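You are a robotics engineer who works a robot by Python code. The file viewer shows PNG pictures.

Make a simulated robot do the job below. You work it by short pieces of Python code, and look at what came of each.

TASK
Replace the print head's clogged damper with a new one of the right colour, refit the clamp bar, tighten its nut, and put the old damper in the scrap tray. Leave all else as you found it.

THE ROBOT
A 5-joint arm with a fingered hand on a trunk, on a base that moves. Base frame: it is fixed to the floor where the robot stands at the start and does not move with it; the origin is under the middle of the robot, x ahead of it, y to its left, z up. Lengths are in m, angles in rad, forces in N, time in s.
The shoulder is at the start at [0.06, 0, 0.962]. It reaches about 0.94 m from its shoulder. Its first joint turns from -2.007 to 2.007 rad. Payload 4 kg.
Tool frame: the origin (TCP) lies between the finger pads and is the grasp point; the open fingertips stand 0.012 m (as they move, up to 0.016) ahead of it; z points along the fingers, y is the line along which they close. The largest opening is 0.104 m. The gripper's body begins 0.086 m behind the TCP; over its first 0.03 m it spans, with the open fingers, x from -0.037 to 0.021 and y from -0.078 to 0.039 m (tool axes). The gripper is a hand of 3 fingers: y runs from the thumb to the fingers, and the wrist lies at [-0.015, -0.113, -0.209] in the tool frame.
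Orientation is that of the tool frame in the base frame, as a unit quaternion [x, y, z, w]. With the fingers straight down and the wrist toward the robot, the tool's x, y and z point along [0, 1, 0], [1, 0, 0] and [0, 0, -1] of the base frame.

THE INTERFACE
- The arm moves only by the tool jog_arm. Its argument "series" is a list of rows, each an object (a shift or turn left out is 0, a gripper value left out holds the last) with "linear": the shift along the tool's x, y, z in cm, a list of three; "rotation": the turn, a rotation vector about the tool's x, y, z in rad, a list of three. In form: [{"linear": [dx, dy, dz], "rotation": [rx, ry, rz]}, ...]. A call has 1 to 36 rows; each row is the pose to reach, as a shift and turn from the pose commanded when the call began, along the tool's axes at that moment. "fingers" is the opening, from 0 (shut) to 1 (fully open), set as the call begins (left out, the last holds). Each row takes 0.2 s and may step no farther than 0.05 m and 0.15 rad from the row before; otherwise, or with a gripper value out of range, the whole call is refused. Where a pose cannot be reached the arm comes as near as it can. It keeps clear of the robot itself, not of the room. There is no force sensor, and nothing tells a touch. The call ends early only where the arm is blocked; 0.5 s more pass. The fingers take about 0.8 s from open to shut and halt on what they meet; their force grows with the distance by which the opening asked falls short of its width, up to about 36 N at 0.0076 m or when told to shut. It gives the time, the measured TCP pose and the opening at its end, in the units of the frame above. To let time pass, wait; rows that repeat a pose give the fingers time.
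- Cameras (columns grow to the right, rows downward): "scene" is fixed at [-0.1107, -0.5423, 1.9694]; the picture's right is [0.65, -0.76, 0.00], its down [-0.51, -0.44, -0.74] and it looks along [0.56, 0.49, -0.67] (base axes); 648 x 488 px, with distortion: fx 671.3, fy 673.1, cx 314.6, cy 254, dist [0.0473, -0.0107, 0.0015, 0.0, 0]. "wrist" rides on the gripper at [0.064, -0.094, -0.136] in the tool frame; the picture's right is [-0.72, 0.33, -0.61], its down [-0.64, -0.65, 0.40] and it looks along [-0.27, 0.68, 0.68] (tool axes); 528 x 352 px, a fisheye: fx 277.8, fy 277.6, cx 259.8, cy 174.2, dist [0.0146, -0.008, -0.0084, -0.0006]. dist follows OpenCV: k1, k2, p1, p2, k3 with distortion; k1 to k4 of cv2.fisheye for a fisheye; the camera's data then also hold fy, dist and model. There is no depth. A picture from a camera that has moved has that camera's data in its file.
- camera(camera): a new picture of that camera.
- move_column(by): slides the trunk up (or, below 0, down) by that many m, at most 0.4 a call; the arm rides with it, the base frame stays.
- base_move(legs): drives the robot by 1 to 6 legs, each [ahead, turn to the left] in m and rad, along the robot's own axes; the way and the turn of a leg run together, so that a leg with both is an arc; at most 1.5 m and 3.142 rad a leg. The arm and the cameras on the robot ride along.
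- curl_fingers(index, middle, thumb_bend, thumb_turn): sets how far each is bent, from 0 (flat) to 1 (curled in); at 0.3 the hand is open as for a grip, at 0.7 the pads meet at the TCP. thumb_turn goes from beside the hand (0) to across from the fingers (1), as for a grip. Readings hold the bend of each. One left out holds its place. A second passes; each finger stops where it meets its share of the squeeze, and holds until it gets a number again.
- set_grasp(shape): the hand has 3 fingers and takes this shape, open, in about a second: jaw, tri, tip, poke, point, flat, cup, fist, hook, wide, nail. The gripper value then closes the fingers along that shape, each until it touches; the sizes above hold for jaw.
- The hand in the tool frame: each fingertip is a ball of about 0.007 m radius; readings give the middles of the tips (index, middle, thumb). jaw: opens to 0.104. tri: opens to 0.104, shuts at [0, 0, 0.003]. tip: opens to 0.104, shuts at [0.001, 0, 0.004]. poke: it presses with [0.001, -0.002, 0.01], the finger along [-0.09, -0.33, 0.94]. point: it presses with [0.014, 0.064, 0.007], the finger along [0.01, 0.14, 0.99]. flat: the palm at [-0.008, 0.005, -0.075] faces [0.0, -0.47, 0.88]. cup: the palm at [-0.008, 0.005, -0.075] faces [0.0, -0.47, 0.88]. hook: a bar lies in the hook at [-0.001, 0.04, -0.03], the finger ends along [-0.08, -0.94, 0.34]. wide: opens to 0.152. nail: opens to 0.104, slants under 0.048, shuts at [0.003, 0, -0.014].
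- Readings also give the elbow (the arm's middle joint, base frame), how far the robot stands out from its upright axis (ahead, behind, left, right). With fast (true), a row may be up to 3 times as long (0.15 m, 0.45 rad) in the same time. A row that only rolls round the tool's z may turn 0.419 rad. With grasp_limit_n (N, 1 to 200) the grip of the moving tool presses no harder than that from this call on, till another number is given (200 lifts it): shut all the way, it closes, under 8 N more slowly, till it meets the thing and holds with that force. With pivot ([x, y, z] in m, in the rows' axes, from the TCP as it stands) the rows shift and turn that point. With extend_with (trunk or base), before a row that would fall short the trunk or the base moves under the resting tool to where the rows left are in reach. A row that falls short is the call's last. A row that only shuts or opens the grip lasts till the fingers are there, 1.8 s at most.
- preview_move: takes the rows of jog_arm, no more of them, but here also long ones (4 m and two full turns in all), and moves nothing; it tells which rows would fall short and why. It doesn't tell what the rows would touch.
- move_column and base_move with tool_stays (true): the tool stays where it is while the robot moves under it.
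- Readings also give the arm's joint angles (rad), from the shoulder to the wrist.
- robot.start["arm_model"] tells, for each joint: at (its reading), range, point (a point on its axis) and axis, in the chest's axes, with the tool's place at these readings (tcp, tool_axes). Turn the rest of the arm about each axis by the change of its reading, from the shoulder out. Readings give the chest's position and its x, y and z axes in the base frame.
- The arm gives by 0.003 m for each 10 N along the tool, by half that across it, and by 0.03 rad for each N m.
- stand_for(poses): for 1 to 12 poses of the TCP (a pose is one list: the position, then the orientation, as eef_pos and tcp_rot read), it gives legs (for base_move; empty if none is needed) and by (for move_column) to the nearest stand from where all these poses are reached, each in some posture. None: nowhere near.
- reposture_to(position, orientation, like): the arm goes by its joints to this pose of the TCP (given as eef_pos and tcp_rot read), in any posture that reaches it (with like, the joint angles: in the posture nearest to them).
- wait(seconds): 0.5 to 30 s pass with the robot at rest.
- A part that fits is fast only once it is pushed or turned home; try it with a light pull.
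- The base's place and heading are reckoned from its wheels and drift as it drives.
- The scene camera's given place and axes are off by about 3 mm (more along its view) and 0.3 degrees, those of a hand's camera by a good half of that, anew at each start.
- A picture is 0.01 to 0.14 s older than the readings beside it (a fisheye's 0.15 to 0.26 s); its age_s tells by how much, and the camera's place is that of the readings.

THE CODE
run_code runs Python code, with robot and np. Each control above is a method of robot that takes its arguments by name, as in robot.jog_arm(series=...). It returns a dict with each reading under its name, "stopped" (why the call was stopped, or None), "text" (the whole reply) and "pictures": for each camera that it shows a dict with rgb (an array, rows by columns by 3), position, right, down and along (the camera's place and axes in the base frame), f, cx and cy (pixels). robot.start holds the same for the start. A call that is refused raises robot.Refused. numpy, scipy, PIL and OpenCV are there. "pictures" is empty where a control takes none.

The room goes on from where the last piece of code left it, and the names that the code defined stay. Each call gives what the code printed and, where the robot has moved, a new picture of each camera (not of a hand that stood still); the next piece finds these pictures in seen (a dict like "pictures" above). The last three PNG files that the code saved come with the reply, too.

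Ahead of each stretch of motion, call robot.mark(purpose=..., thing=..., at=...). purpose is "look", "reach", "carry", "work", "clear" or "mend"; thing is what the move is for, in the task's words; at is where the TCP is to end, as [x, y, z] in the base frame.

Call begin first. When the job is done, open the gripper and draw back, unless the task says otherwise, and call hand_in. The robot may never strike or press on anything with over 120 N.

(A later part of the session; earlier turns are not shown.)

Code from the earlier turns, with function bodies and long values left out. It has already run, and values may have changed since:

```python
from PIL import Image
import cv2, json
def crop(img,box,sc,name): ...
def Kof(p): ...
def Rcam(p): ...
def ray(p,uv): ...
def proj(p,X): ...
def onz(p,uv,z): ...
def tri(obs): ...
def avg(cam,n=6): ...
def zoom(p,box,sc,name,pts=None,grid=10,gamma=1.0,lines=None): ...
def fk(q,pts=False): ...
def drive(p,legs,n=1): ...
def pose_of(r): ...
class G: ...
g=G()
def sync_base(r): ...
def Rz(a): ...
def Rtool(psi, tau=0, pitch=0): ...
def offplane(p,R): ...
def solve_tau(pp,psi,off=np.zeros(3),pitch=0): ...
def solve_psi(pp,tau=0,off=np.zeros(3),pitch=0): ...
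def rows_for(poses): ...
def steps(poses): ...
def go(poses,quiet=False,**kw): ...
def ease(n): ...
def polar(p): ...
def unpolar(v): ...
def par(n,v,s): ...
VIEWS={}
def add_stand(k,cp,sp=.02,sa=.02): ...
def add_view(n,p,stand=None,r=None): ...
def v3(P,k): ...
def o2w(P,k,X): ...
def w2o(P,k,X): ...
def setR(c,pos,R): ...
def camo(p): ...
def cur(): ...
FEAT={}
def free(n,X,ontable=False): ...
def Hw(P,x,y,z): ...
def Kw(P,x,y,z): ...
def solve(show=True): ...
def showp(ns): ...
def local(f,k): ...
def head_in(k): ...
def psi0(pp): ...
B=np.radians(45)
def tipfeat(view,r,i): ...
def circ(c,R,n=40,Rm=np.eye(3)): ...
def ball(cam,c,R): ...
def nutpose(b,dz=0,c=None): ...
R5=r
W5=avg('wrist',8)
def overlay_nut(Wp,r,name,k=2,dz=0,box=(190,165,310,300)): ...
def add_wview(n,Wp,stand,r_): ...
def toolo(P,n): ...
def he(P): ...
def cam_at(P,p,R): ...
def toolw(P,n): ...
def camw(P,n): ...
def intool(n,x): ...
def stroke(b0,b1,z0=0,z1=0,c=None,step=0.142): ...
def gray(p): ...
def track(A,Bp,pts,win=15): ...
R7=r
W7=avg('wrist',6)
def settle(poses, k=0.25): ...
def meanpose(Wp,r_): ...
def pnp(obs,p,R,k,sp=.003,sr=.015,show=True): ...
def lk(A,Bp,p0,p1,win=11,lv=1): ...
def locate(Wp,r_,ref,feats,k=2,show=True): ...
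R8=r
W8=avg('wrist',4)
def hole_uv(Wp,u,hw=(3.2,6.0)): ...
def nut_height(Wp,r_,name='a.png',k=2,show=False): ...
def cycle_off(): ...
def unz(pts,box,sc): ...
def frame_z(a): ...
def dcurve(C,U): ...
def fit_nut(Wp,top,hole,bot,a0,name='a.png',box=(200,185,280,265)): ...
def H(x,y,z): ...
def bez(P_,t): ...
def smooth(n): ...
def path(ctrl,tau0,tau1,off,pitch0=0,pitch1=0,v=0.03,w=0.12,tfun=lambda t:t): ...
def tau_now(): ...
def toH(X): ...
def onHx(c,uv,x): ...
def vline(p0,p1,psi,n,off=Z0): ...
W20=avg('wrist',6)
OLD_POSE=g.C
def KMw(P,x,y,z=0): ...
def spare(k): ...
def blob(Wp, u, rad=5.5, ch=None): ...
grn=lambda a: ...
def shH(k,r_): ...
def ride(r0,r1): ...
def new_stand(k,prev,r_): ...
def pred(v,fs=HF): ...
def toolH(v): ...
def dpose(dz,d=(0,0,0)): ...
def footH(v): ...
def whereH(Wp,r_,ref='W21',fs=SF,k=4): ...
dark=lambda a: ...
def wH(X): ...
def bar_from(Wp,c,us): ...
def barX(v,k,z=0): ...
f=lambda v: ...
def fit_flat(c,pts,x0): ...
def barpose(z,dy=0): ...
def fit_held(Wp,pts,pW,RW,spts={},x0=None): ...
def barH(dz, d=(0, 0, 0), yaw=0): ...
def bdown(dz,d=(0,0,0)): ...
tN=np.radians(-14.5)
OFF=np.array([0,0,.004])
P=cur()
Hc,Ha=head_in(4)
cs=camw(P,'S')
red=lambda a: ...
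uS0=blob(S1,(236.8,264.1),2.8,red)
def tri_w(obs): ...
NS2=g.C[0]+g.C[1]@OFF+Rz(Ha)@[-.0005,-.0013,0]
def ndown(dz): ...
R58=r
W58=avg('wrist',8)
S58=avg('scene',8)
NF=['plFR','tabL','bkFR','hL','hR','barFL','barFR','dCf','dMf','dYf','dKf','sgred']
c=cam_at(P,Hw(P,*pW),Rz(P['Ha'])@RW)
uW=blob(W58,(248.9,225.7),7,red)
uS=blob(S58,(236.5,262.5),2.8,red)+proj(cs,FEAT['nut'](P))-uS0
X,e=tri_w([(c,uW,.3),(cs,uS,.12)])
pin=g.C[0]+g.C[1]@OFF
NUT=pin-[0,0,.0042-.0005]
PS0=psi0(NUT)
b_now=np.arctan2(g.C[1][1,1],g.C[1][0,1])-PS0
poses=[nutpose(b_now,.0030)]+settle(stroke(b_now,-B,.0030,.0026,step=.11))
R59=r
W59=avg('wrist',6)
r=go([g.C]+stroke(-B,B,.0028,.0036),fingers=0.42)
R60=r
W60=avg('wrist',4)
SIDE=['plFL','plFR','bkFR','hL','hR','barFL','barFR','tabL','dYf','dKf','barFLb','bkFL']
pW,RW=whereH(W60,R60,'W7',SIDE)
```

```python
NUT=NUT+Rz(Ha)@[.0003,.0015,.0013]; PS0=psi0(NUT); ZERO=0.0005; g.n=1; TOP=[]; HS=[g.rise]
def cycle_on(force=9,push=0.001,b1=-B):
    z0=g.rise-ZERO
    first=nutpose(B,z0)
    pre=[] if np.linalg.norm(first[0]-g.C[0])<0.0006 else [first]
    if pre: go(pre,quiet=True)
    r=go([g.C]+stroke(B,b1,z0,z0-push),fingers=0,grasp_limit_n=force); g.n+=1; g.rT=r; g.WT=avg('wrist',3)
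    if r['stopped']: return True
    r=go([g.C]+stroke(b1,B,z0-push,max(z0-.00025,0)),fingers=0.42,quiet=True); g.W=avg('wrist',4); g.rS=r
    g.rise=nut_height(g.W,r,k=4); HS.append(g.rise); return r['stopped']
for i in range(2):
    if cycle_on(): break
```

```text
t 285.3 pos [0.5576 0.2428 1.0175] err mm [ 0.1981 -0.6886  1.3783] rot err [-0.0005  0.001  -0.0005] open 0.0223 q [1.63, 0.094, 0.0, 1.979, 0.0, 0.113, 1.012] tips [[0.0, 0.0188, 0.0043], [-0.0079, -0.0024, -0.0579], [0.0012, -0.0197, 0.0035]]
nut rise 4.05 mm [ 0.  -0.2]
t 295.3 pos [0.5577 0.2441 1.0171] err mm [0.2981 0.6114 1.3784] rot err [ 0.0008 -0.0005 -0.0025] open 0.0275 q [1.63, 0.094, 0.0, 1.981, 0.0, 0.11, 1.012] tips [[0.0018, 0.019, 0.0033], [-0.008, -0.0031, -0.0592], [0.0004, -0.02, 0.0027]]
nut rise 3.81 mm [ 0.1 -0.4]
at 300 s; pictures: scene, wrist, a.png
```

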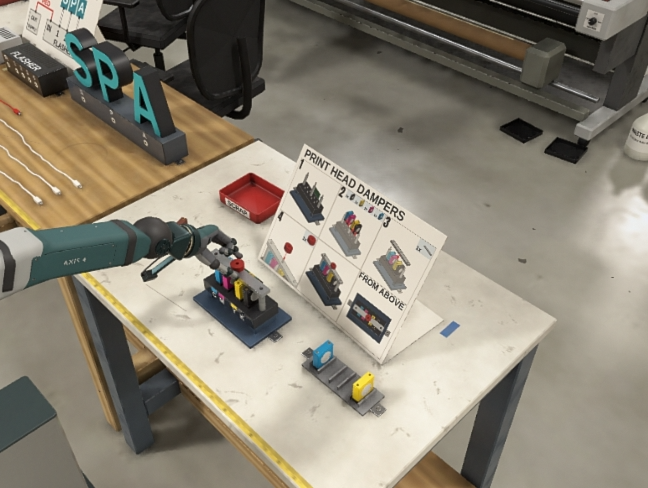

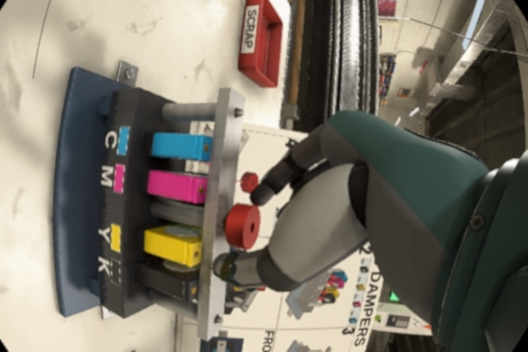

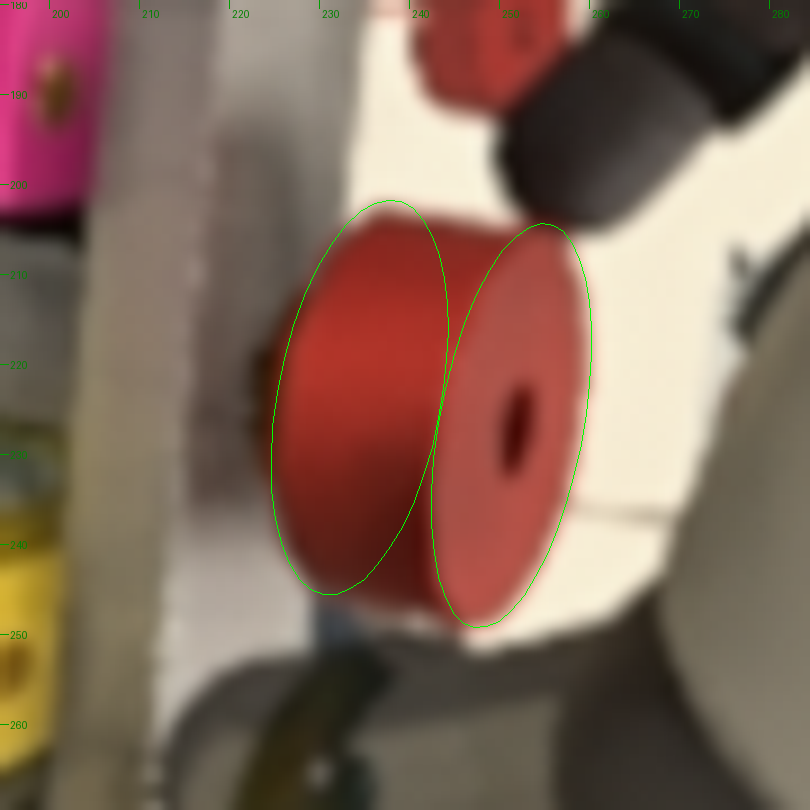

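```python
TOP=[(g.WT,g.rT,g.rise)]
for i in range(11):
    if cycle_on(): break
    TOP.append((g.WT,g.rT,g.rise))
    if g.rise<0.0012 or (len(HS)>3 and HS[-3]-HS[-1]<0.0001): break
print(g.n,np.round(1000*np.array(HS),2))
```

```text
t 304.6 pos [0.5584 0.2438 1.0178] err mm [0.9981 0.3114 2.3227] rot err [ 0.0056 -0.0008 -0.0031] open 0.0251 q [1.63, 0.094, 0.0, 1.981, 0.0, 0.11, 1.014] tips [[-0.0006, 0.0189, 0.0039], [-0.008, -0.0022, -0.059], [0.0001, -0.0198, 0.0028]]
nut rise 3.59 mm [ 0.  -0.2]
t 314.5 pos [0.5579 0.2435 1.0174] err mm [0.4981 0.0114 2.1427] rot err [0.0012 0.0016 0.0002] open 0.0227 q [1.63, 0.094, 0.0, 1.981, 0.0, 0.112, 1.011] tips [[0.0017, 0.0186, 0.0031], [-0.0093, -0.0034, -0.0595], [0.0001, -0.0199, 0.0029]]
nut rise 3.30 mm [ 0.  -0.2]
t 324.3 pos [0.5571 0.2425 1.017 ] err mm [-0.3019 -0.9886  2.0322] rot err [ 0.0032  0.0003 -0.0035] open 0.0231 q [1.632, 0.093, 0.0, 1.981, 0.0, 0.112, 1.011] tips [[0.0008, 0.0187, 0.0039], [-0.0087, -0.0024, -0.059], [0.0003, -0.0213, 0.0027]]
nut rise 3.13 mm [ 0.1 -0.5]
t 333.8 pos [0.5563 0.2432 1.0178] err mm [-1.1019 -0.2886  2.9968] rot err [ 0.003   0.001  -0.0042] open 0.0242 q [1.63, 0.094, 0.0, 1.983, 0.0, 0.108, 1.014] tips [[0.0002, 0.018, 0.0041], [-0.0075, -0.0019, -0.0597], [-0.0003, -0.0197, 0.0025]]
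nut rise 2.77 mm [ 0.1 -0.5]
t 343.3 pos [0.5567 0.2431 1.0159] err mm [-0.7019 -0.3886  1.4586] rot err [ 0.0001 -0.0008 -0.0008] open 0.0246 q [1.63, 0.094, 0.0, 1.983, 0.0, 0.106, 1.012] tips [[-0.0003, 0.0184, 0.004], [-0.009, -0.003, -0.0584], [0.0, -0.0203, 0.0034]]
nut rise 2.64 mm [ 0.1 -0.8]
t 352.7 pos [0.5574 0.2427 1.017 ] err mm [-0.0019 -0.7886  2.6924] rot err [-0.002   0.0052 -0.0006] open 0.0219 q [1.63, 0.096, 0.0, 1.979, 0.0, 0.115, 1.011] tips [[0.0007, 0.0193, 0.0042], [-0.0076, -0.0029, -0.0594], [-0.0009, -0.0202, 0.0032]]
nut rise 2.40 mm [ 0.1 -0.5]
t 362.5 pos [0.5572 0.2426 1.0172] err mm [-0.2019 -0.8886  3.1297] rot err [-0.0007  0.0037 -0.0026] open 0.0208 q [1.632, 0.096, 0.0, 1.979, 0.0, 0.113, 1.012] tips [[0.0002, 0.0177, 0.0049], [-0.0081, -0.003, -0.0577], [-0.0006, -0.0215, 0.0031]]
nut rise 2.24 mm [ 0.1 -0.4]
t 372.4 pos [0.5568 0.242  1.0167] err mm [-0.6019 -1.4886  2.788 ] rot err [ 0.0017  0.0025 -0.0022] open 0.0232 q [1.63, 0.096, 0.0, 1.983, 0.0, 0.11, 1.012] tips [[-0.0004, 0.0196, 0.0043], [-0.0085, -0.0022, -0.0588], [0.0008, -0.0196, 0.0032]]
nut rise 2.03 mm [ 0.1 -0.6]
t 382.3 pos [0.5567 0.2444 1.016 ] err mm [-0.7019  0.9114  2.2999] rot err [ 0.004  -0.0041 -0.0017] open 0.0256 q [1.63, 0.094, 0.0, 1.988, 0.0, 0.099, 1.016] tips [[0.0006, 0.0203, 0.0046], [-0.0083, -0.002, -0.0587], [0.0002, -0.0204, 0.0034]]
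nut rise 1.75 mm [ 0.1 -0.3]
t 391.8 pos [0.5571 0.2431 1.0151] err mm [-0.3019 -0.3886  1.6826] rot err [-0.0001  0.0019 -0.0029] open 0.0252 q [1.63, 0.094, 0.0, 1.984, 0.0, 0.108, 1.011] tips [[0.0001, 0.0182, 0.0039], [-0.0087, -0.0022, -0.0586], [-0.0008, -0.0195, 0.0029]]
nut rise 1.54 mm [ 0.  -0.2]
t 402.0 pos [0.5567 0.2424 1.0151] err mm [-0.7019 -1.0886  1.8876] rot err [ 0.0019  0.0018 -0.0016] open 0.0251 q [1.63, 0.094, 0.0, 1.986, 0.0, 0.106, 1.012] tips [[0.0005, 0.0203, 0.0032], [-0.0089, -0.0019, -0.0587], [-0.0001, -0.0202, 0.0021]]
nut rise 1.32 mm [ 0.1 -0.3]
14 [4.45 4.05 3.81 3.59 3.3  3.13 2.77 2.64 2.4  2.24 2.03 1.75 1.54 1.32]
at 407 s; pictures: scene, wrist, a.png
```

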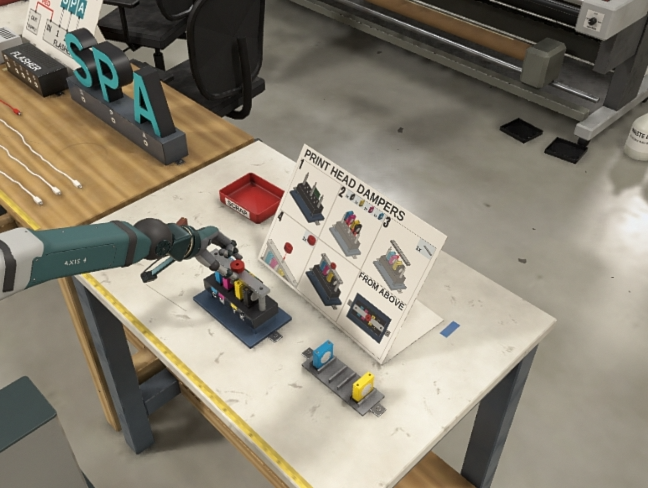

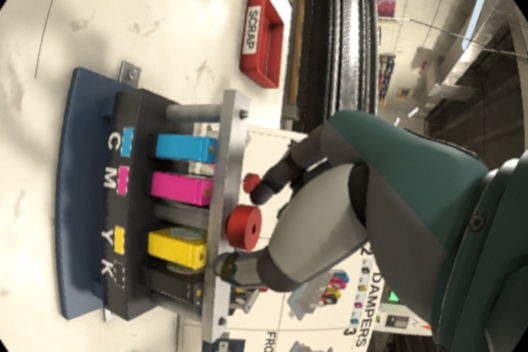

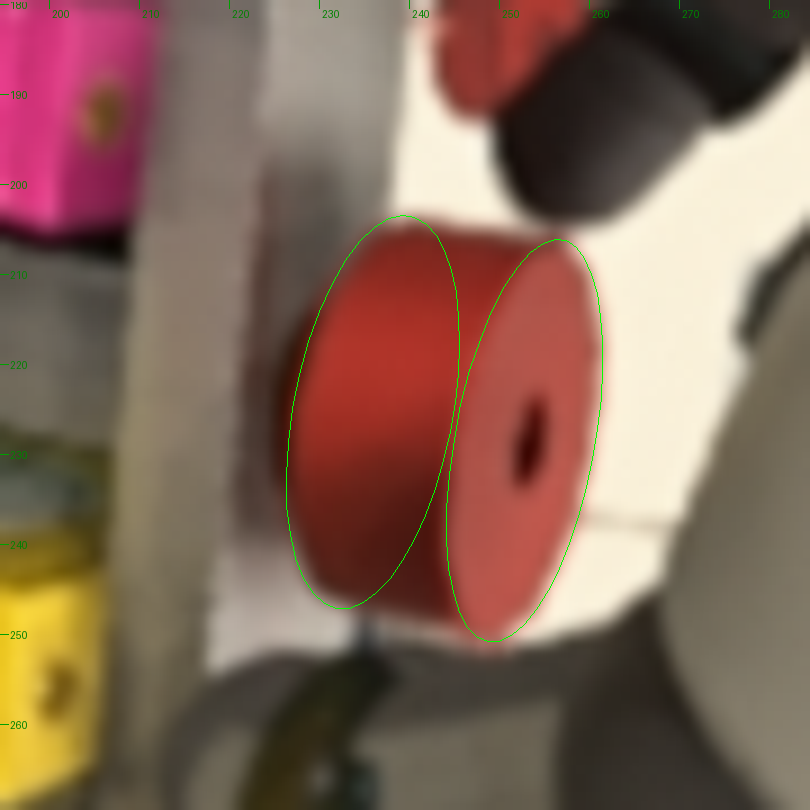

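```python
TF=['hL','barBL','barFL','dCf','tabL','plFR','bkFR','sgBL','sgred']
def facet(Wp,r_,rise,k=4,n=12,full=False):
    P=cur(); p,R=locate(Wp,r_,'W5',TF,k,False); c=cam_at(P,p,R); n0=w2o(P,k,FEAT['nut'](P))+[0,0,rise-ZERO]; ha=head_in(k)[1]
    a=Wp['rgb'].astype(np.float32); m=np.ascontiguousarray((a[...,0]-a[...,1])/(a[...,0]+a[...,1]+30))
    th=np.radians(np.arange(-95,100,2.)); rs=np.linspace(.0115,.0175,61); out=[]
    for t in th:
        uv=proj(c,n0+np.c_[rs*np.cos(t+ha),rs*np.sin(t+ha),0*rs]).astype(np.float32)
        v=cv2.remap(m,uv[None,:,0],uv[None,:,1],cv2.INTER_CUBIC)[0]; hi=v[:8].mean(); lo=v[-8:].mean()
        out.append(rs[0]+np.clip((v-lo)/(hi-lo),0,1).sum()*(rs[1]-rs[0]) if hi-lo>.15 else np.nan)
    out=np.array(out); ok=~np.isnan(out); res={}
    for nn in ((10,11,12,13,14,16) if full else (n,)):
        A=np.c_[np.ones_like(th),np.cos(th),np.sin(th),np.cos(2*th),np.sin(2*th),np.cos(3*th),np.sin(3*th),np.cos(nn*th),np.sin(nn*th)][ok]; x=np.linalg.lstsq(A,out[ok],rcond=None)[0]
        res[nn]=(round(1000*np.hypot(x[-2],x[-1]),3),round(np.degrees(np.arctan2(x[-1],x[-2]))/nn%(360/nn),1))
    return res
print(facet(W5,R5,ZERO,2,full=True)); print(facet(W8,R8,.0007,2,full=True))
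for Wp,r_,h in TOP[-6:]: print(facet(Wp,r_,h,full=True))
Image.fromarray(np.hstack([cv2.resize(t[0]['rgb'][195:257,210:272],None,fx=4,fy=4,interpolation=cv2.INTER_CUBIC) for t in TOP[-4:]])).save('b.png')
```

```text
{10: (np.float64(0.062), np.float64(29.5)), 11: (np.float64(0.06), np.float64(0.1)), 12: (np.float64(0.086), np.float64(1.6)), 13: (np.float64(0.042), np.float64(2.5)), 14: (np.float64(0.019), np.float64(9.7)), 16: (np.float64(0.035), np.float64(22.4))}
{10: (np.float64(0.083), np.float64(35.0)), 11: (np.float64(0.079), np.float64(26.8)), 12: (np.float64(0.086), np.float64(22.9)), 13: (np.float64(0.027), np.float64(16.0)), 14: (np.float64(0.084), np.float64(9.6)), 16: (np.float64(0.034), np.float64(18.5))}
{10: (np.float64(0.151), np.float64(2.2)), 11: (np.float64(0.126), np.float64(3.9)), 12: (np.float64(0.094), np.float64(9.3)), 13: (np.float64(0.088), np.float64(10.3)), 14: (np.float64(0.049), np.float64(2.7)), 16: (np.float64(0.045), np.float64(15.4))}
{10: (np.float64(0.154), np.float64(2.1)), 11: (np.float64(0.127), np.float64(28.8)), 12: (np.float64(0.145), np.float64(23.2)), 13: (np.float64(0.115), np.float64(21.5)), 14: (np.float64(0.073), np.float64(22.1)), 16: (np.float64(0.077), np.float64(14.2))}
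{10: (np.float64(0.187), np.float64(1.1)), 11: (np.float64(0.202), np.float64(0.6)), 12: (np.float64(0.113), np.float64(0.9)), 13: (np.float64(0.04), np.float64(27.6)), 14: (np.float64(0.031), np.float64(0.6)), 16: (np.float64(0.07), np.float64(12.6))}
{10: (np.float64(0.14), np.float64(2.8)), 11: (np.float64(0.104), np.float64(2.4)), 12: (np.float64(0.05), np.float64(11.2)), 13: (np.float64(0.095), np.float64(13.0)), 14: (np.float64(0.02), np.float64(13.3)), 16: (np.float64(0.033), np.float64(16.8))}
{10: (np.float64(0.082), np.float64(0.4)), 11: (np.float64(0.025), np.float64(10.5)), 12: (np.float64(0.138), np.float64(13.2)), 13: (np.float64(0.112), np.float64(12.6)), 14: (np.float64(0.025), np.float64(20.8)), 16: (np.float64(0.034), np.float64(9.2))}
{10: (np.float64(0.145), np.float64(3.1)), 11: (np.float64(0.11), np.float64(27.3)), 12: (np.float64(0.193), np.float64(20.5)), 13: (np.float64(0.139), np.float64(17.7)), 14: (np.float64(0.005), np.float64(21.7)), 16: (np.float64(0.078), np.float64(15.2))}
at 407 s; pictures: b.png
```

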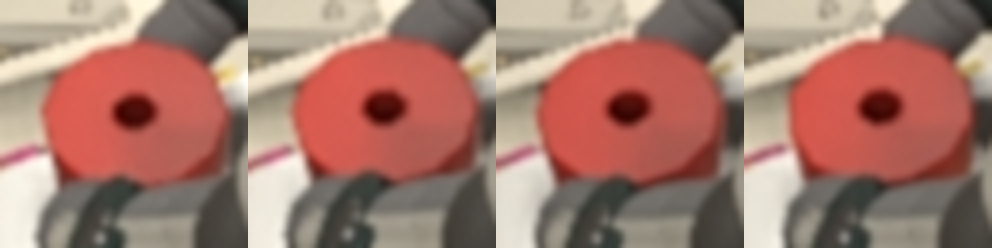

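```python
for i in range(3):
    if cycle_on(force=9 if i<2 else 12,push=0.0006): break
    TOP.append((g.WT,g.rT,g.rise)); print(facet(g.WT,g.rT,g.rise))
Image.fromarray(np.hstack([cv2.resize(t['rgb'][195:257,212:274],None,fx=4,fy=4,interpolation=cv2.INTER_CUBIC) for t in [x[0] for x in TOP[-3:]]+[W8,W5]])).save('b.png')
```

```text
t 411.8 pos [0.5581 0.2438 1.0145] err mm [0.6981 0.3114 1.1086] rot err [ 0.0019  0.0018 -0.0016] open 0.0237 q [1.63, 0.096, 0.0, 1.984, 0.0, 0.105, 1.014] tips [[0.0002, 0.0195, 0.004], [-0.0075, -0.0027, -0.0585], [0.0001, -0.0204, 0.0028]]
nut rise 1.22 mm [ 0.1 -0.3]
{12: (np.float64(0.102), np.float64(2.0))}
t 421.5 pos [0.5578 0.2434 1.0154] err mm [ 0.3981 -0.0886  2.1068] rot err [-0.0014  0.0034 -0.0009] open 0.0251 q [1.63, 0.096, 0.0, 1.983, 0.0, 0.108, 1.009] tips [[-0.0003, 0.0185, 0.0042], [-0.0091, -0.0032, -0.0589], [-0.0002, -0.0199, 0.003]]
nut rise 0.91 mm [-0.  0.]
{12: (np.float64(0.096), np.float64(3.7))}
t 431.5 pos [0.5569 0.2432 1.0159] err mm [-0.5019 -0.2886  2.9164] rot err [ 0.0024  0.0028 -0.0039] open 0.023 q [1.632, 0.096, 0.0, 1.984, 0.0, 0.105, 1.014] tips [[-0.0004, 0.0178, 0.0043], [-0.0084, -0.0042, -0.0576], [0.0016, -0.0198, 0.003]]
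nut rise 0.62 mm [ 0.  -0.1]
{12: (np.float64(0.12), np.float64(7.2))}
at 436 s; pictures: scene, wrist, a.png, b.png
```

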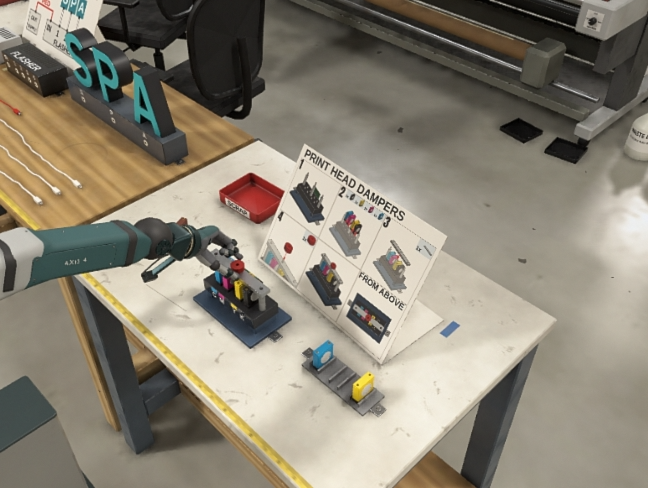

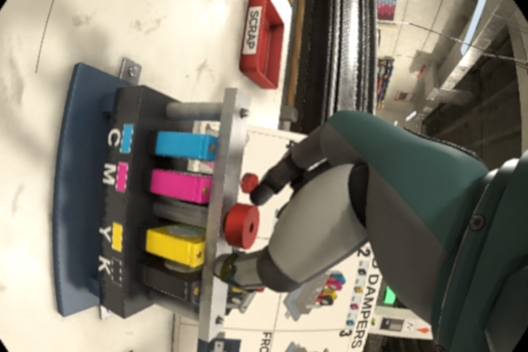

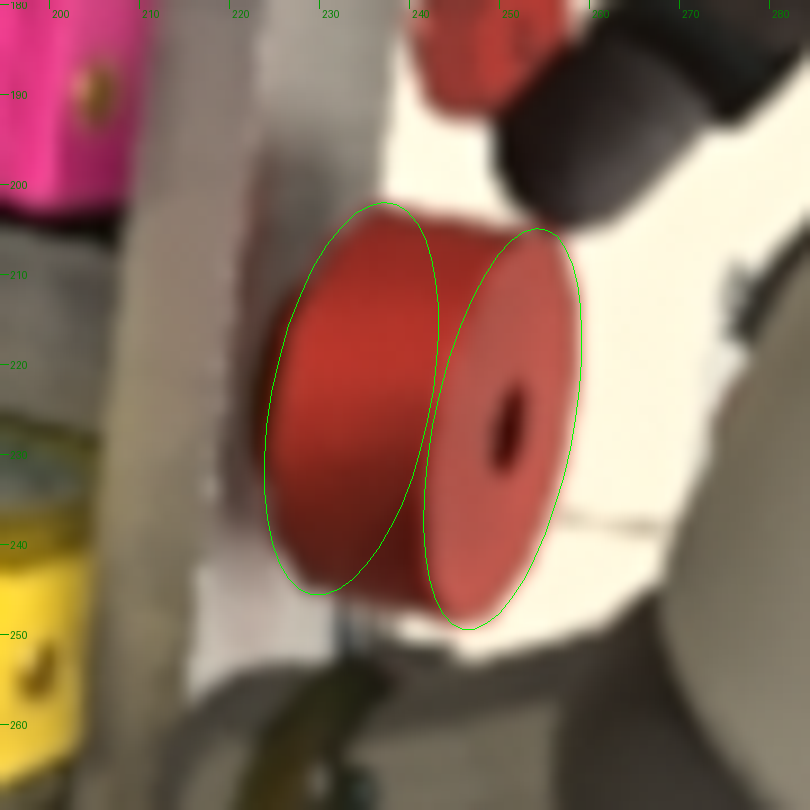

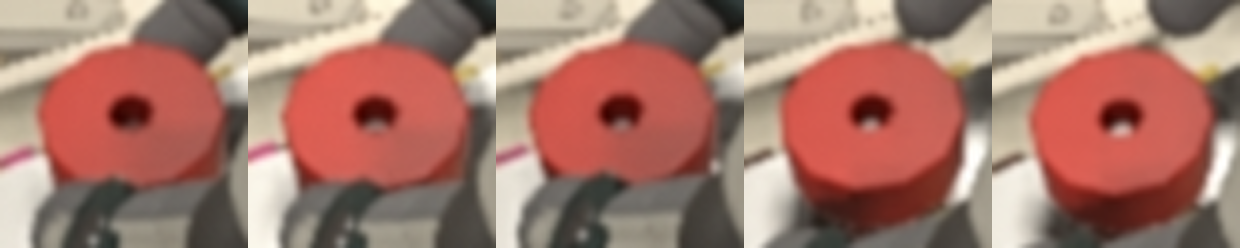

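```python
robot.mark(purpose='work',thing='nut: tighten',at=nutpose(-B)[0].tolist())
r=go([g.C]+settle(stroke(B,-B,0.0001,-0.0002)),fingers=0,grasp_limit_n=20); RA=r; WA=avg('wrist',6); print(facet(WA,RA,.0005))
r=go([g.C],fingers=0.42); RA2=r; WA2=avg('wrist',8); print(facet(WA2,RA2,.0005))
def strip(L,name='b.png'): Image.fromarray(np.hstack([cv2.resize(t['rgb'][195:257,210:274],None,fx=5,fy=5,interpolation=cv2.INTER_CUBIC) for t in L])).save(name)
strip([WA,WA2,W8,W5])
```

```text
t 441.6 pos [0.5575 0.2442 1.0156] err mm [0.0981 0.7114 2.6287] rot err [ 0.0018 -0.0002 -0.0001] open 0.0219 q [1.628, 0.096, 0.0, 1.984, 0.0, 0.106, 1.012] tips [[0.0001, 0.0184, 0.0038], [-0.0079, -0.0017, -0.0582], [-0.0022, -0.0188, 0.0035]]
{12: (np.float64(0.043), np.float64(11.4))}
t 442.8 pos [0.5561 0.2428 1.0156] err mm [-1.3019 -0.6886  2.6287] rot err [ 0.0017  0.0025 -0.0022] open 0.045 q [1.63, 0.094, 0.0, 1.986, 0.0, 0.106, 1.011] tips [[-0.001, 0.0297, 0.0041], [-0.0085, -0.0043, -0.0483], [0.0001, -0.0293, 0.0027]]
{12: (np.float64(0.217), np.float64(11.7))}
at 443 s; pictures: scene, wrist, b.png
```

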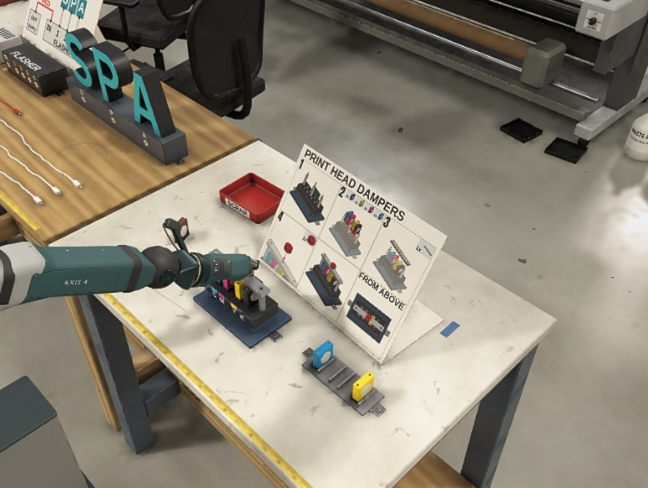

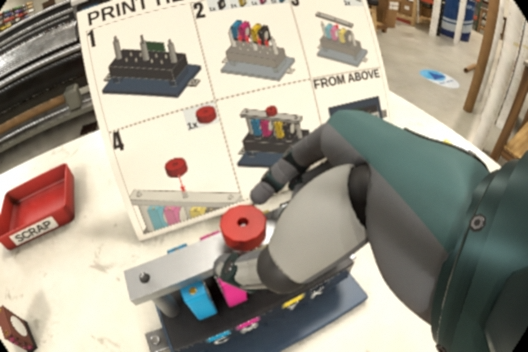

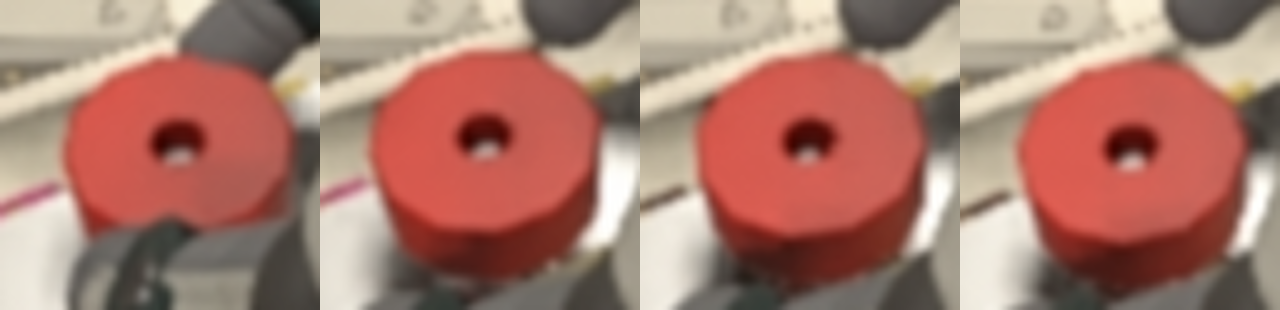

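```python
b0=np.radians(25)
r=go(stroke(-B,b0,-.0002,-.0002),quiet=True)
r=go([g.C]+settle(stroke(b0,-B,-.0002,-.0004)),fingers=0,grasp_limit_n=22); RB_=r; WB=avg('wrist',6); print(facet(WB,RB_,.0005))
r=go([g.C],fingers=0.42); RB2=r; WB2=avg('wrist',8); print(facet(WB2,RB2,.0005))
strip([WB,WB2,WA2,W5])
```

```text
t 450.4 pos [0.5573 0.2452 1.0151] err mm [-0.1019  1.7114  2.3287] rot err [-0.0007  0.0001  0.0061] open 0.0209 q [1.625, 0.096, 0.0, 1.984, 0.0, 0.101, 1.009] tips [[-0.0012, 0.0198, 0.0044], [-0.0091, -0.003, -0.0572], [-0.0036, -0.0181, 0.0019]]
{12: (np.float64(0.1), np.float64(8.6))}
t 451.7 pos [0.5572 0.2415 1.0139] err mm [-0.2019 -1.9886  1.1287] rot err [-0.0005  0.001  -0.0005] open 0.0436 q [1.63, 0.096, 0.0, 1.986, 0.0, 0.103, 1.009] tips [[0.0004, 0.0294, 0.004], [-0.009, -0.0034, -0.048], [0.0006, -0.0293, 0.0028]]
{12: (np.float64(0.191), np.float64(14.0))}
at 452 s; pictures: scene, wrist, b.png
```

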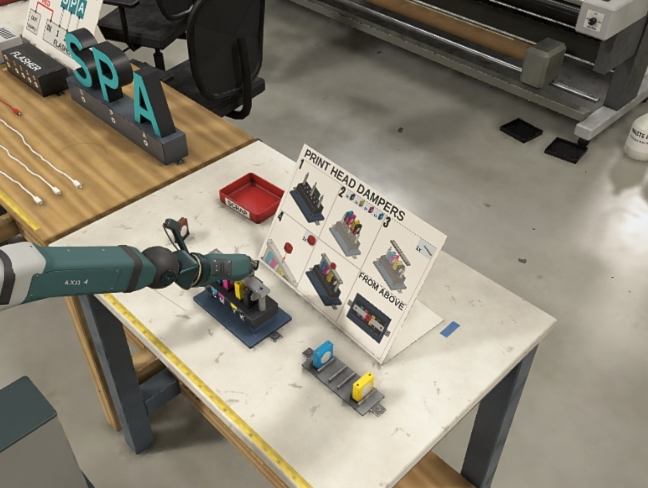

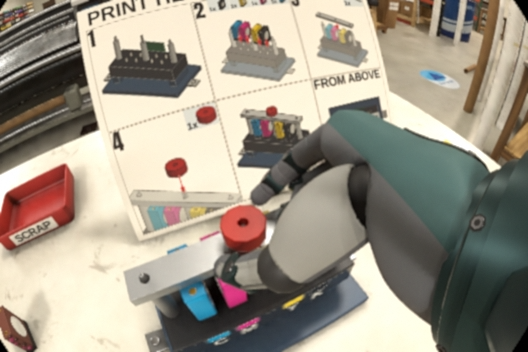

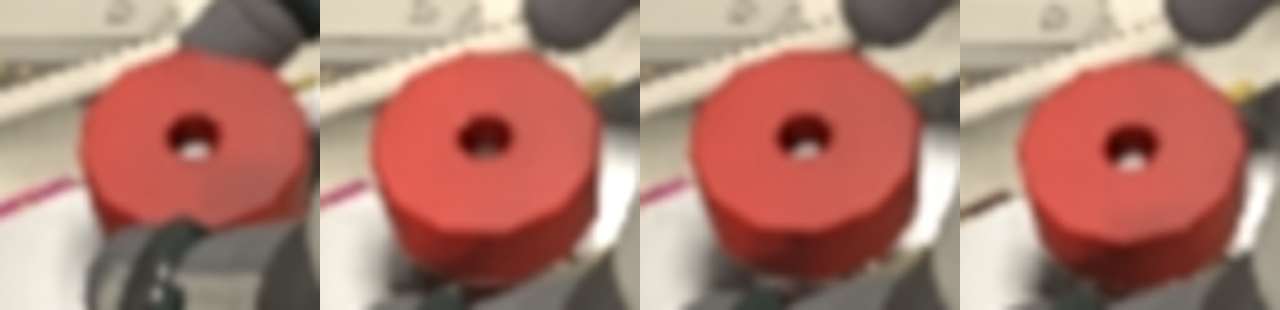

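```python
b0=np.radians(-3)
r=go(stroke(-B,b0,-.0004,-.0004),quiet=True)
r=go([g.C]+settle(stroke(b0,-B,-.0004,-.0004)),fingers=0,grasp_limit_n=25); RC=r; WC=avg('wrist',6); print(facet(WC,RC,.0005))
r=go([g.C],fingers=0.42); RC2=r; WC2=avg('wrist',8); print(facet(WC2,RC2,.0005))
strip([WC,WC2,WB2,W5])
```

```text
t 457.2 pos [0.5564 0.2455 1.0145] err mm [-1.0019  2.0114  1.7287] rot err [-0.0049 -0.0014  0.0064] open 0.0182 q [1.625, 0.096, 0.0, 1.986, 0.0, 0.101, 1.005] tips [[0.0012, 0.0194, 0.0048], [-0.0078, -0.0035, -0.0577], [-0.004, -0.0162, 0.0017]]
{12: (np.float64(0.135), np.float64(9.7))}
t 458.3 pos [0.5569 0.243  1.0132] err mm [-0.5019 -0.4886  0.4287] rot err [ 0.0035  0.0052 -0.003 ] open 0.0446 q [1.63, 0.096, 0.0, 1.986, 0.0, 0.106, 1.012] tips [[-0.0002, 0.0289, 0.0038], [-0.0077, -0.0045, -0.0492], [-0.0011, -0.0298, 0.0023]]
{12: (np.float64(0.195), np.float64(14.0))}
at 458 s; pictures: scene, wrist, b.png
```

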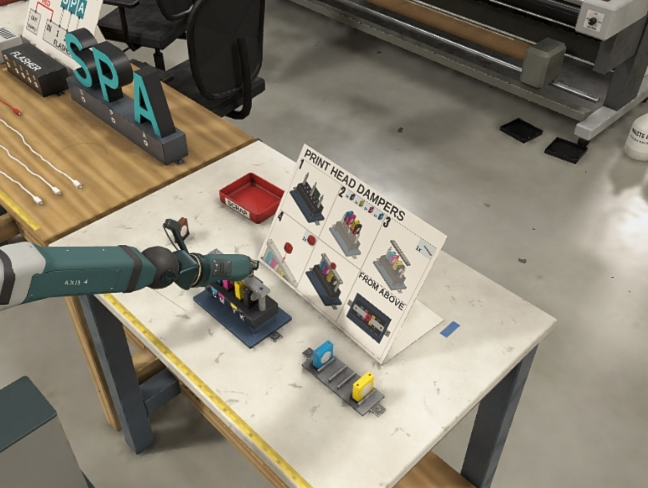

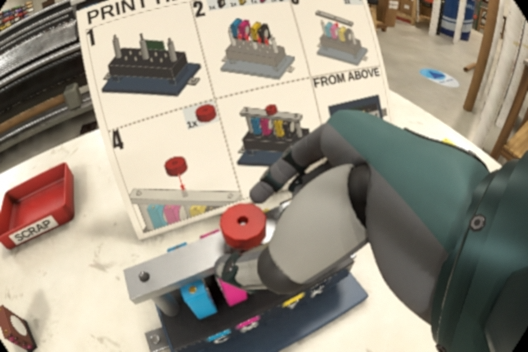

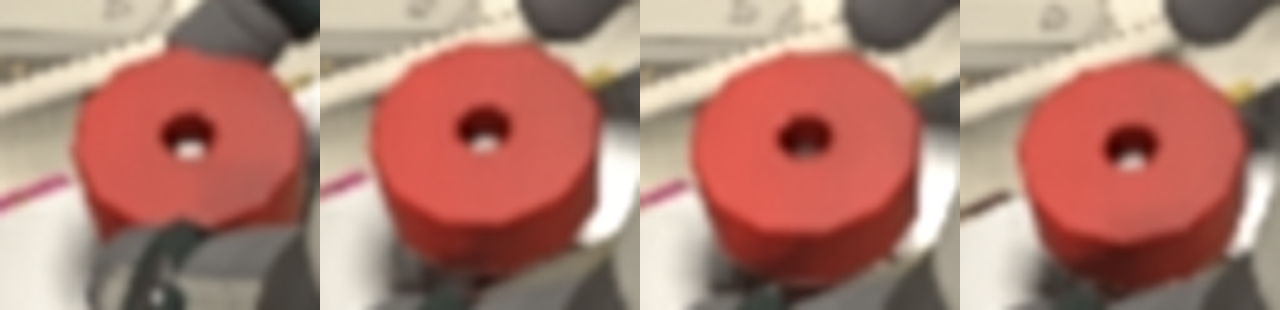

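```python
b0=np.radians(-17)
r=go(stroke(-B,b0,-.0004,-.0004),quiet=True)
r=go([g.C]+settle(stroke(b0,-B,-.0004,-.0004)),fingers=0,grasp_limit_n=25); RD_=r; WD=avg('wrist',6); print(facet(WD,RD_,.0005))
r=go([g.C],fingers=0.45); RD2=r; WD2=avg('wrist',8); print(facet(WD2,RD2,.0005))
strip([WD,WD2,WC2,W5])
```

```text
t 462.9 pos [0.5577 0.2471 1.0139] err mm [0.2981 3.6114 1.1287] rot err [-0.0008  0.0028  0.0039] open 0.0207 q [1.625, 0.098, 0.0, 1.984, 0.0, 0.105, 1.011] tips [[0.0023, 0.0184, 0.0048], [-0.0079, -0.0024, -0.0579], [-0.0059, -0.0171, 0.0016]]
{12: (np.float64(0.133), np.float64(13.2))}
t 464.2 pos [0.5566 0.2437 1.0143] err mm [-0.8019  0.2114  1.5287] rot err [0.0012 0.0016 0.0002] open 0.0472 q [1.63, 0.098, 0.0, 1.986, 0.0, 0.103, 1.012] tips [[-0.0008, 0.0309, 0.0036], [-0.0088, -0.0042, -0.0478], [-0.001, -0.0318, 0.0035]]
{12: (np.float64(0.176), np.float64(14.5))}
at 464 s; pictures: scene, wrist, b.png
```

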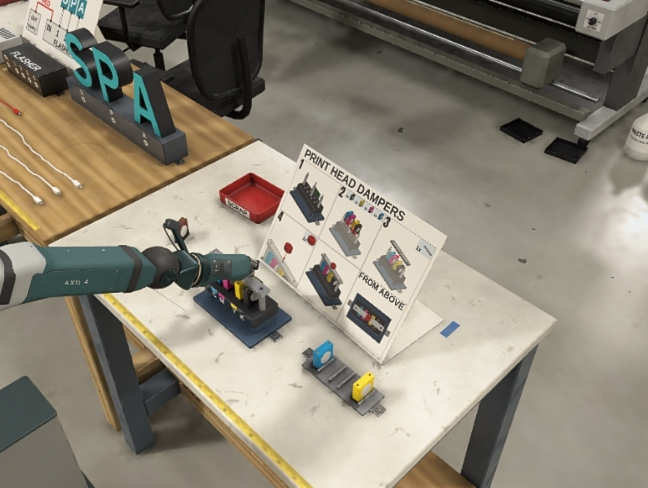

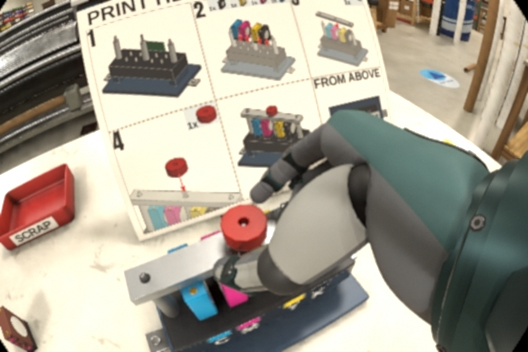

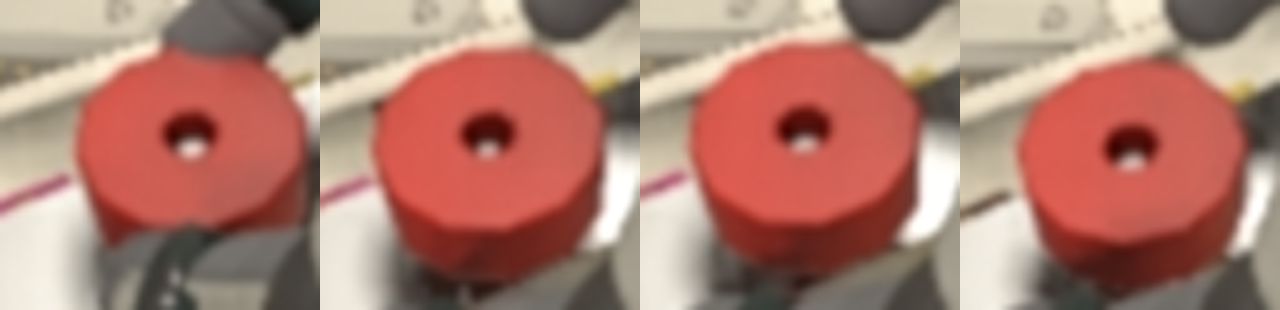

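```python
print(g.C, toH(g.C[0]), tau_now())
print(g.r['text'])
```

```text
(array([0.5574, 0.2435, 1.0128]), array([[ 0.559 ,  0.6321,  0.5366],
       [ 0.456 , -0.7749,  0.4377],
       [ 0.6925,  0.    , -0.7214]])) [-0.0015 -0.0019  0.1309] (np.float64(0.7649205183235339), np.float64(0.0))
time_s: 464.2
eef_pos: [0.5566, 0.2437, 1.0143]
tcp_rot: [0.874, 0.311, 0.351, -0.126]
opening: 0.0472
shape: tip
bend: [0.51, 0.93, 0.51, 1.0]
fingertips: [[-0.0008, 0.0309, 0.0036], [-0.0088, -0.0042, -0.0478], [-0.001, -0.0318, 0.0035]]
joint angles: [1.63, 0.098, 0.0, 1.986, 0.0, 0.103, 1.012]
elbow: [0.0441, 0.281, 1.2953]
joints allow a turn about the tool's z of: [0.0, 0.0]
trunk travel left (down, up): [-0.475, 0.515]
robot x, y, heading: [-0.0332, 0.231, 1.488]
stands out: [0.286, 0.286, 0.326, 0.622]
chest position: [-0.0345, 0.2294, 0.962]
chest axes: [[0.0851, 0.9964, 0.0], [-0.9964, 0.0851, 0.0], [0.0, 0.0, 1.0]]
at 464 s; pictures: none, as the robot has not moved
```

```python
S40=avg('scene',6); W40=avg('wrist',4)
zoom(S40,(0,0,648,488),2,'a.png',grid=50)
zoom(S40,(170,130,370,300),6,'b.png',grid=10)
zoom(W40,(0,0,528,352),2,'c.png',grid=50)
print(OLD_POSE, g.sh, list(FEAT.keys()), list(VIEWS.keys()))
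```

```text
(array([0.6431, 0.5178, 0.93  ]), array([[-0.2871,  0.9579,  0.    ],
       [ 0.9579,  0.2871,  0.    ],
       [ 0.    ,  0.    , -1.    ]])) [-0.0282  0.2897  0.9617] ['plFL', 'plFR', 'plBL', 'plBR', 'bkFL', 'bkFR', 'bkBL', 'bkBR', 'hL', 'hR', 'nut', 'barFL', 'barBL', 'barFR', 'barBR', 'tabL', 'tabR', 'ktL', 'ktR', 'dCf', 'dCb', 'dMf', 'dMb', 'dYf', 'dYb', 'dKf', 'dKb', 'kCf', 'kCb', 'kMf', 'kMb', 'kYf', 'kYb', 'tape', 'signc', 'spot', 'spot2', 'spot3', 'scr1', 'scr2', 'stain', 'tcor', 'sgBL', 'sgTL', 'lab1', 'lab2', 'sgred', 'ti3', 'ti4', 'ti5', 'nut1', 'barFLb', 'barFRb', 'ti7', 'stud', 'pinL', 'pinR', 'pcbL', 'pcbA', 'cFL', 'cFR', 'cBL', 'cBR', 'mFL', 'mFR', 'mBL', 'mBR', 'spF', 'spB', 'kBL', 'kBR', 'kFL', 'kFR', 'nutT'] ['S', 'W0', 'W2', 'W3', 'W4', 'W5', 'W6', 'W7', 'W13', 'W15', 'W16', 'W19', 'W25', 'W26', 'W27', 'W31', 'W21', 'W22', 'W32', 'W18', 'W37', 'W38', 'W41', 'W43', 'W44', 'W46', 'W50', 'W54', 'W57']
at 464 s; pictures: a.png, b.png, c.png
```

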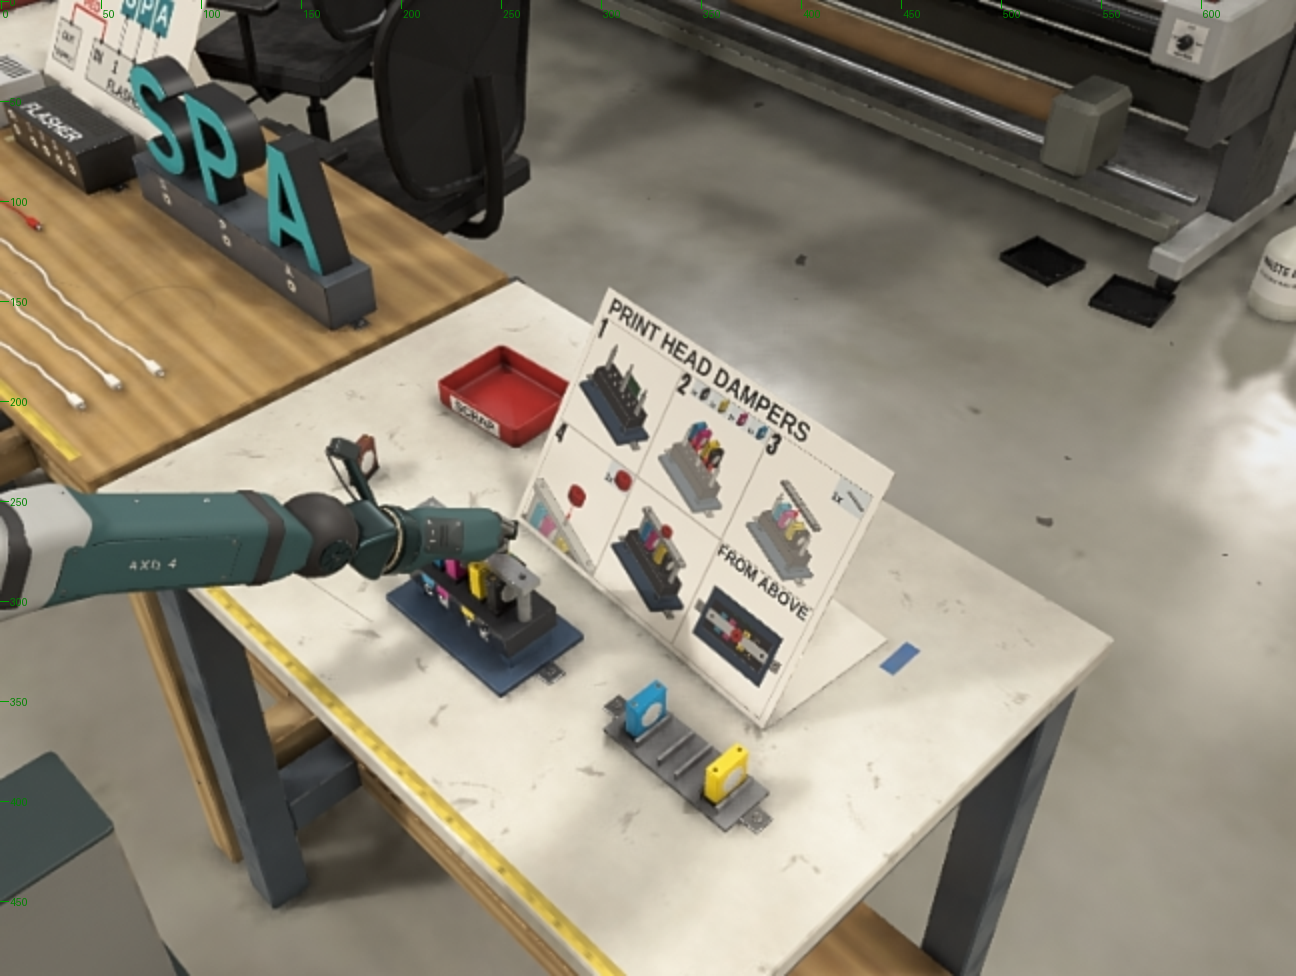

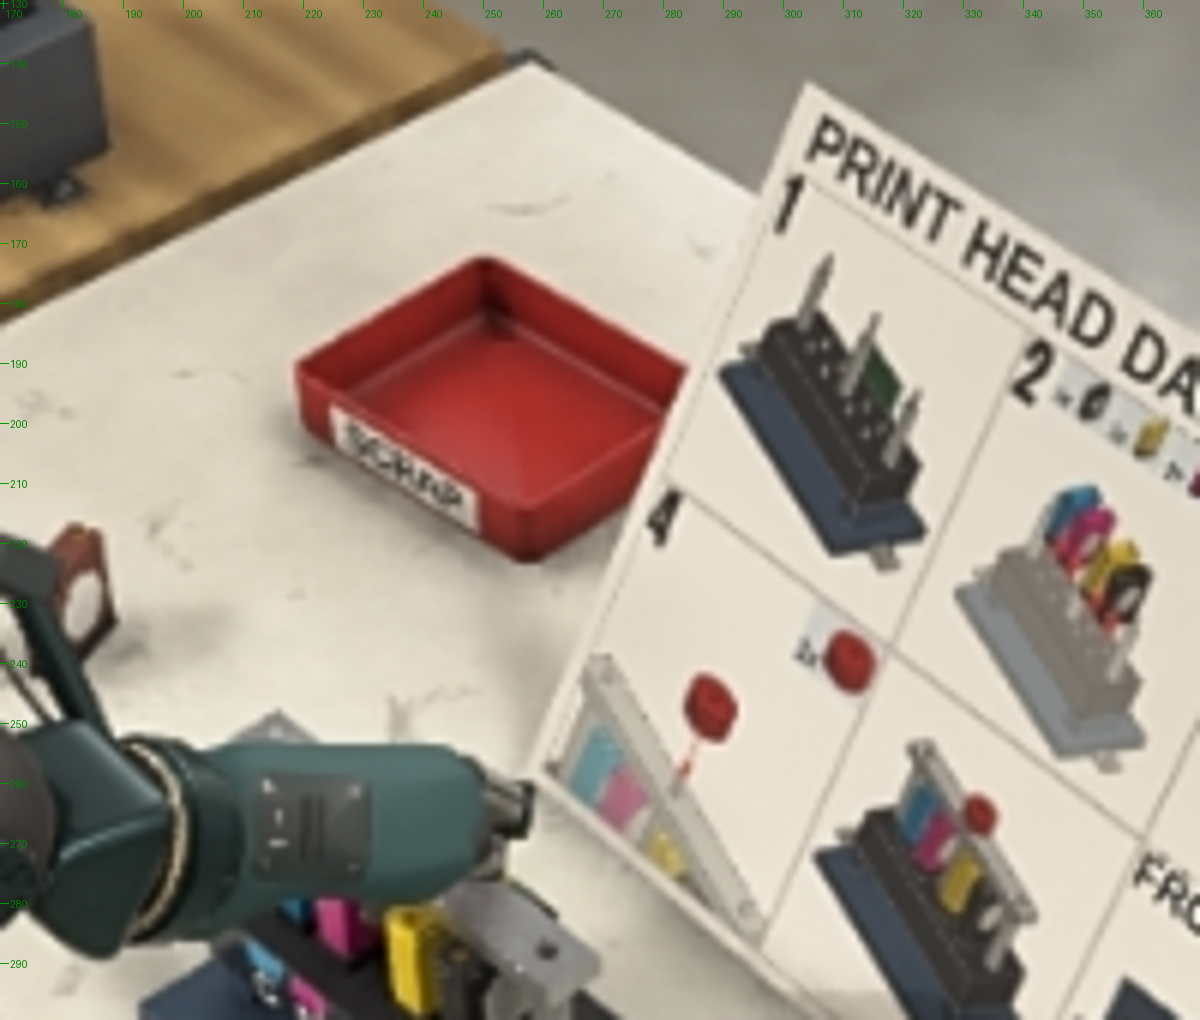

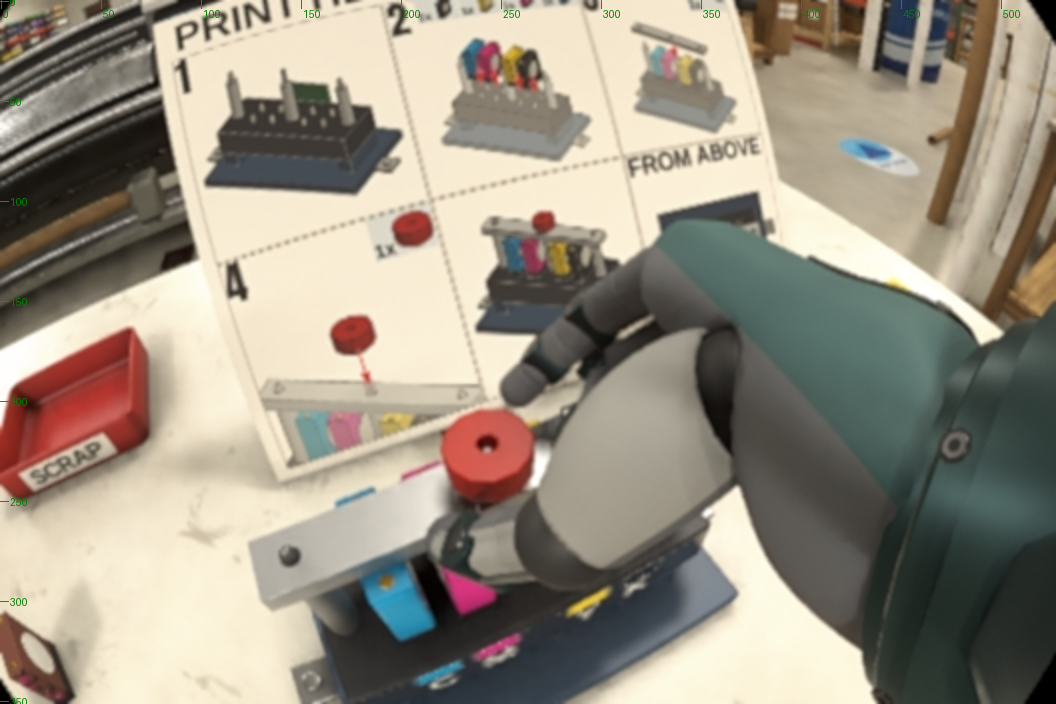

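```python
P=cur(); cS=camw(P,'S'); zt=P['zt']
print(zt, P['Hx'],P['Hy'],P['Ha'])
b=onz(cS,np.array([257.5,223.3]),zt); print('front bottom',b,wH(b))
for h in (.02,.025,.03,.035): print(h,proj(cS,b+[0,0,h]))
for uv in [(218.5,191),(250.5,172),(285,191.5),(257.5,214.5)]:
    X=onz(cS,np.array(uv,float),zt+.028); print(uv,X,wH(X))
add_wview('W60',W40,4,g.r); P=cur(); cW=camw(P,'W60')
pred('W60',['nutT','pinL'])
# old damper expected outline
def o2wp(k,X): return o2w(P,k,X)
pO,RO=OLD_POSE
c=o2w(P,2,pO); ax=o2w(P,2,pO+RO[:,1])-c; ay=o2w(P,2,pO+RO[:,0])-c
print('old in head',wH(c),np.arctan2(*(wH(c+ax)-wH(c))[[1,0]]))
c0=np.r_[c[:2],zt]
box=np.array([c0+ax*sx*.0215+ay*sy*.0075+[0,0,z] for z in (0,.051) for sx,sy in ((-1,-1),(1,-1),(1,1),(-1,1))])
zoom(S40,(160,200,210,250),16,'a.png',pts=proj(cS,box))
zoom(W40,(0,280,72,352),12,'b.png',pts=proj(cW,box))
zoom(W20,(130,120,370,320),4,'c.png') if 'W20' in globals() else None
```

```text
0.8818630836279661 0.5609830140675927 0.2450164641079181 -0.08609268306177219
front bottom [0.798  0.427  0.8819] [0.2205 0.2017 0.    ]
0.02 [257.0616 217.1653]
0.025 [256.9509 215.6164]
0.03 [256.8397 214.0614]
0.035 [256.728  212.5002]
(218.5, 191) [0.8031 0.5727 0.9099] [0.213  0.3473 0.028 ]
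(250.5, 172) [0.9193 0.5699 0.9099] [0.3291 0.3545 0.028 ]
(285, 191.5) [0.9158 0.4392 0.9099] [0.3368 0.224  0.028 ]
(257.5, 214.5) [0.7995 0.4264 0.9099] [0.2221 0.2012 0.028 ]
{'nutT': [106.7, 388.5], 'pinL': [141.7, 274.3]}
old in head [0.0499 0.2902 0.0481] 0.39178754112089986
at 464 s; pictures: a.png, b.png, c.png
```

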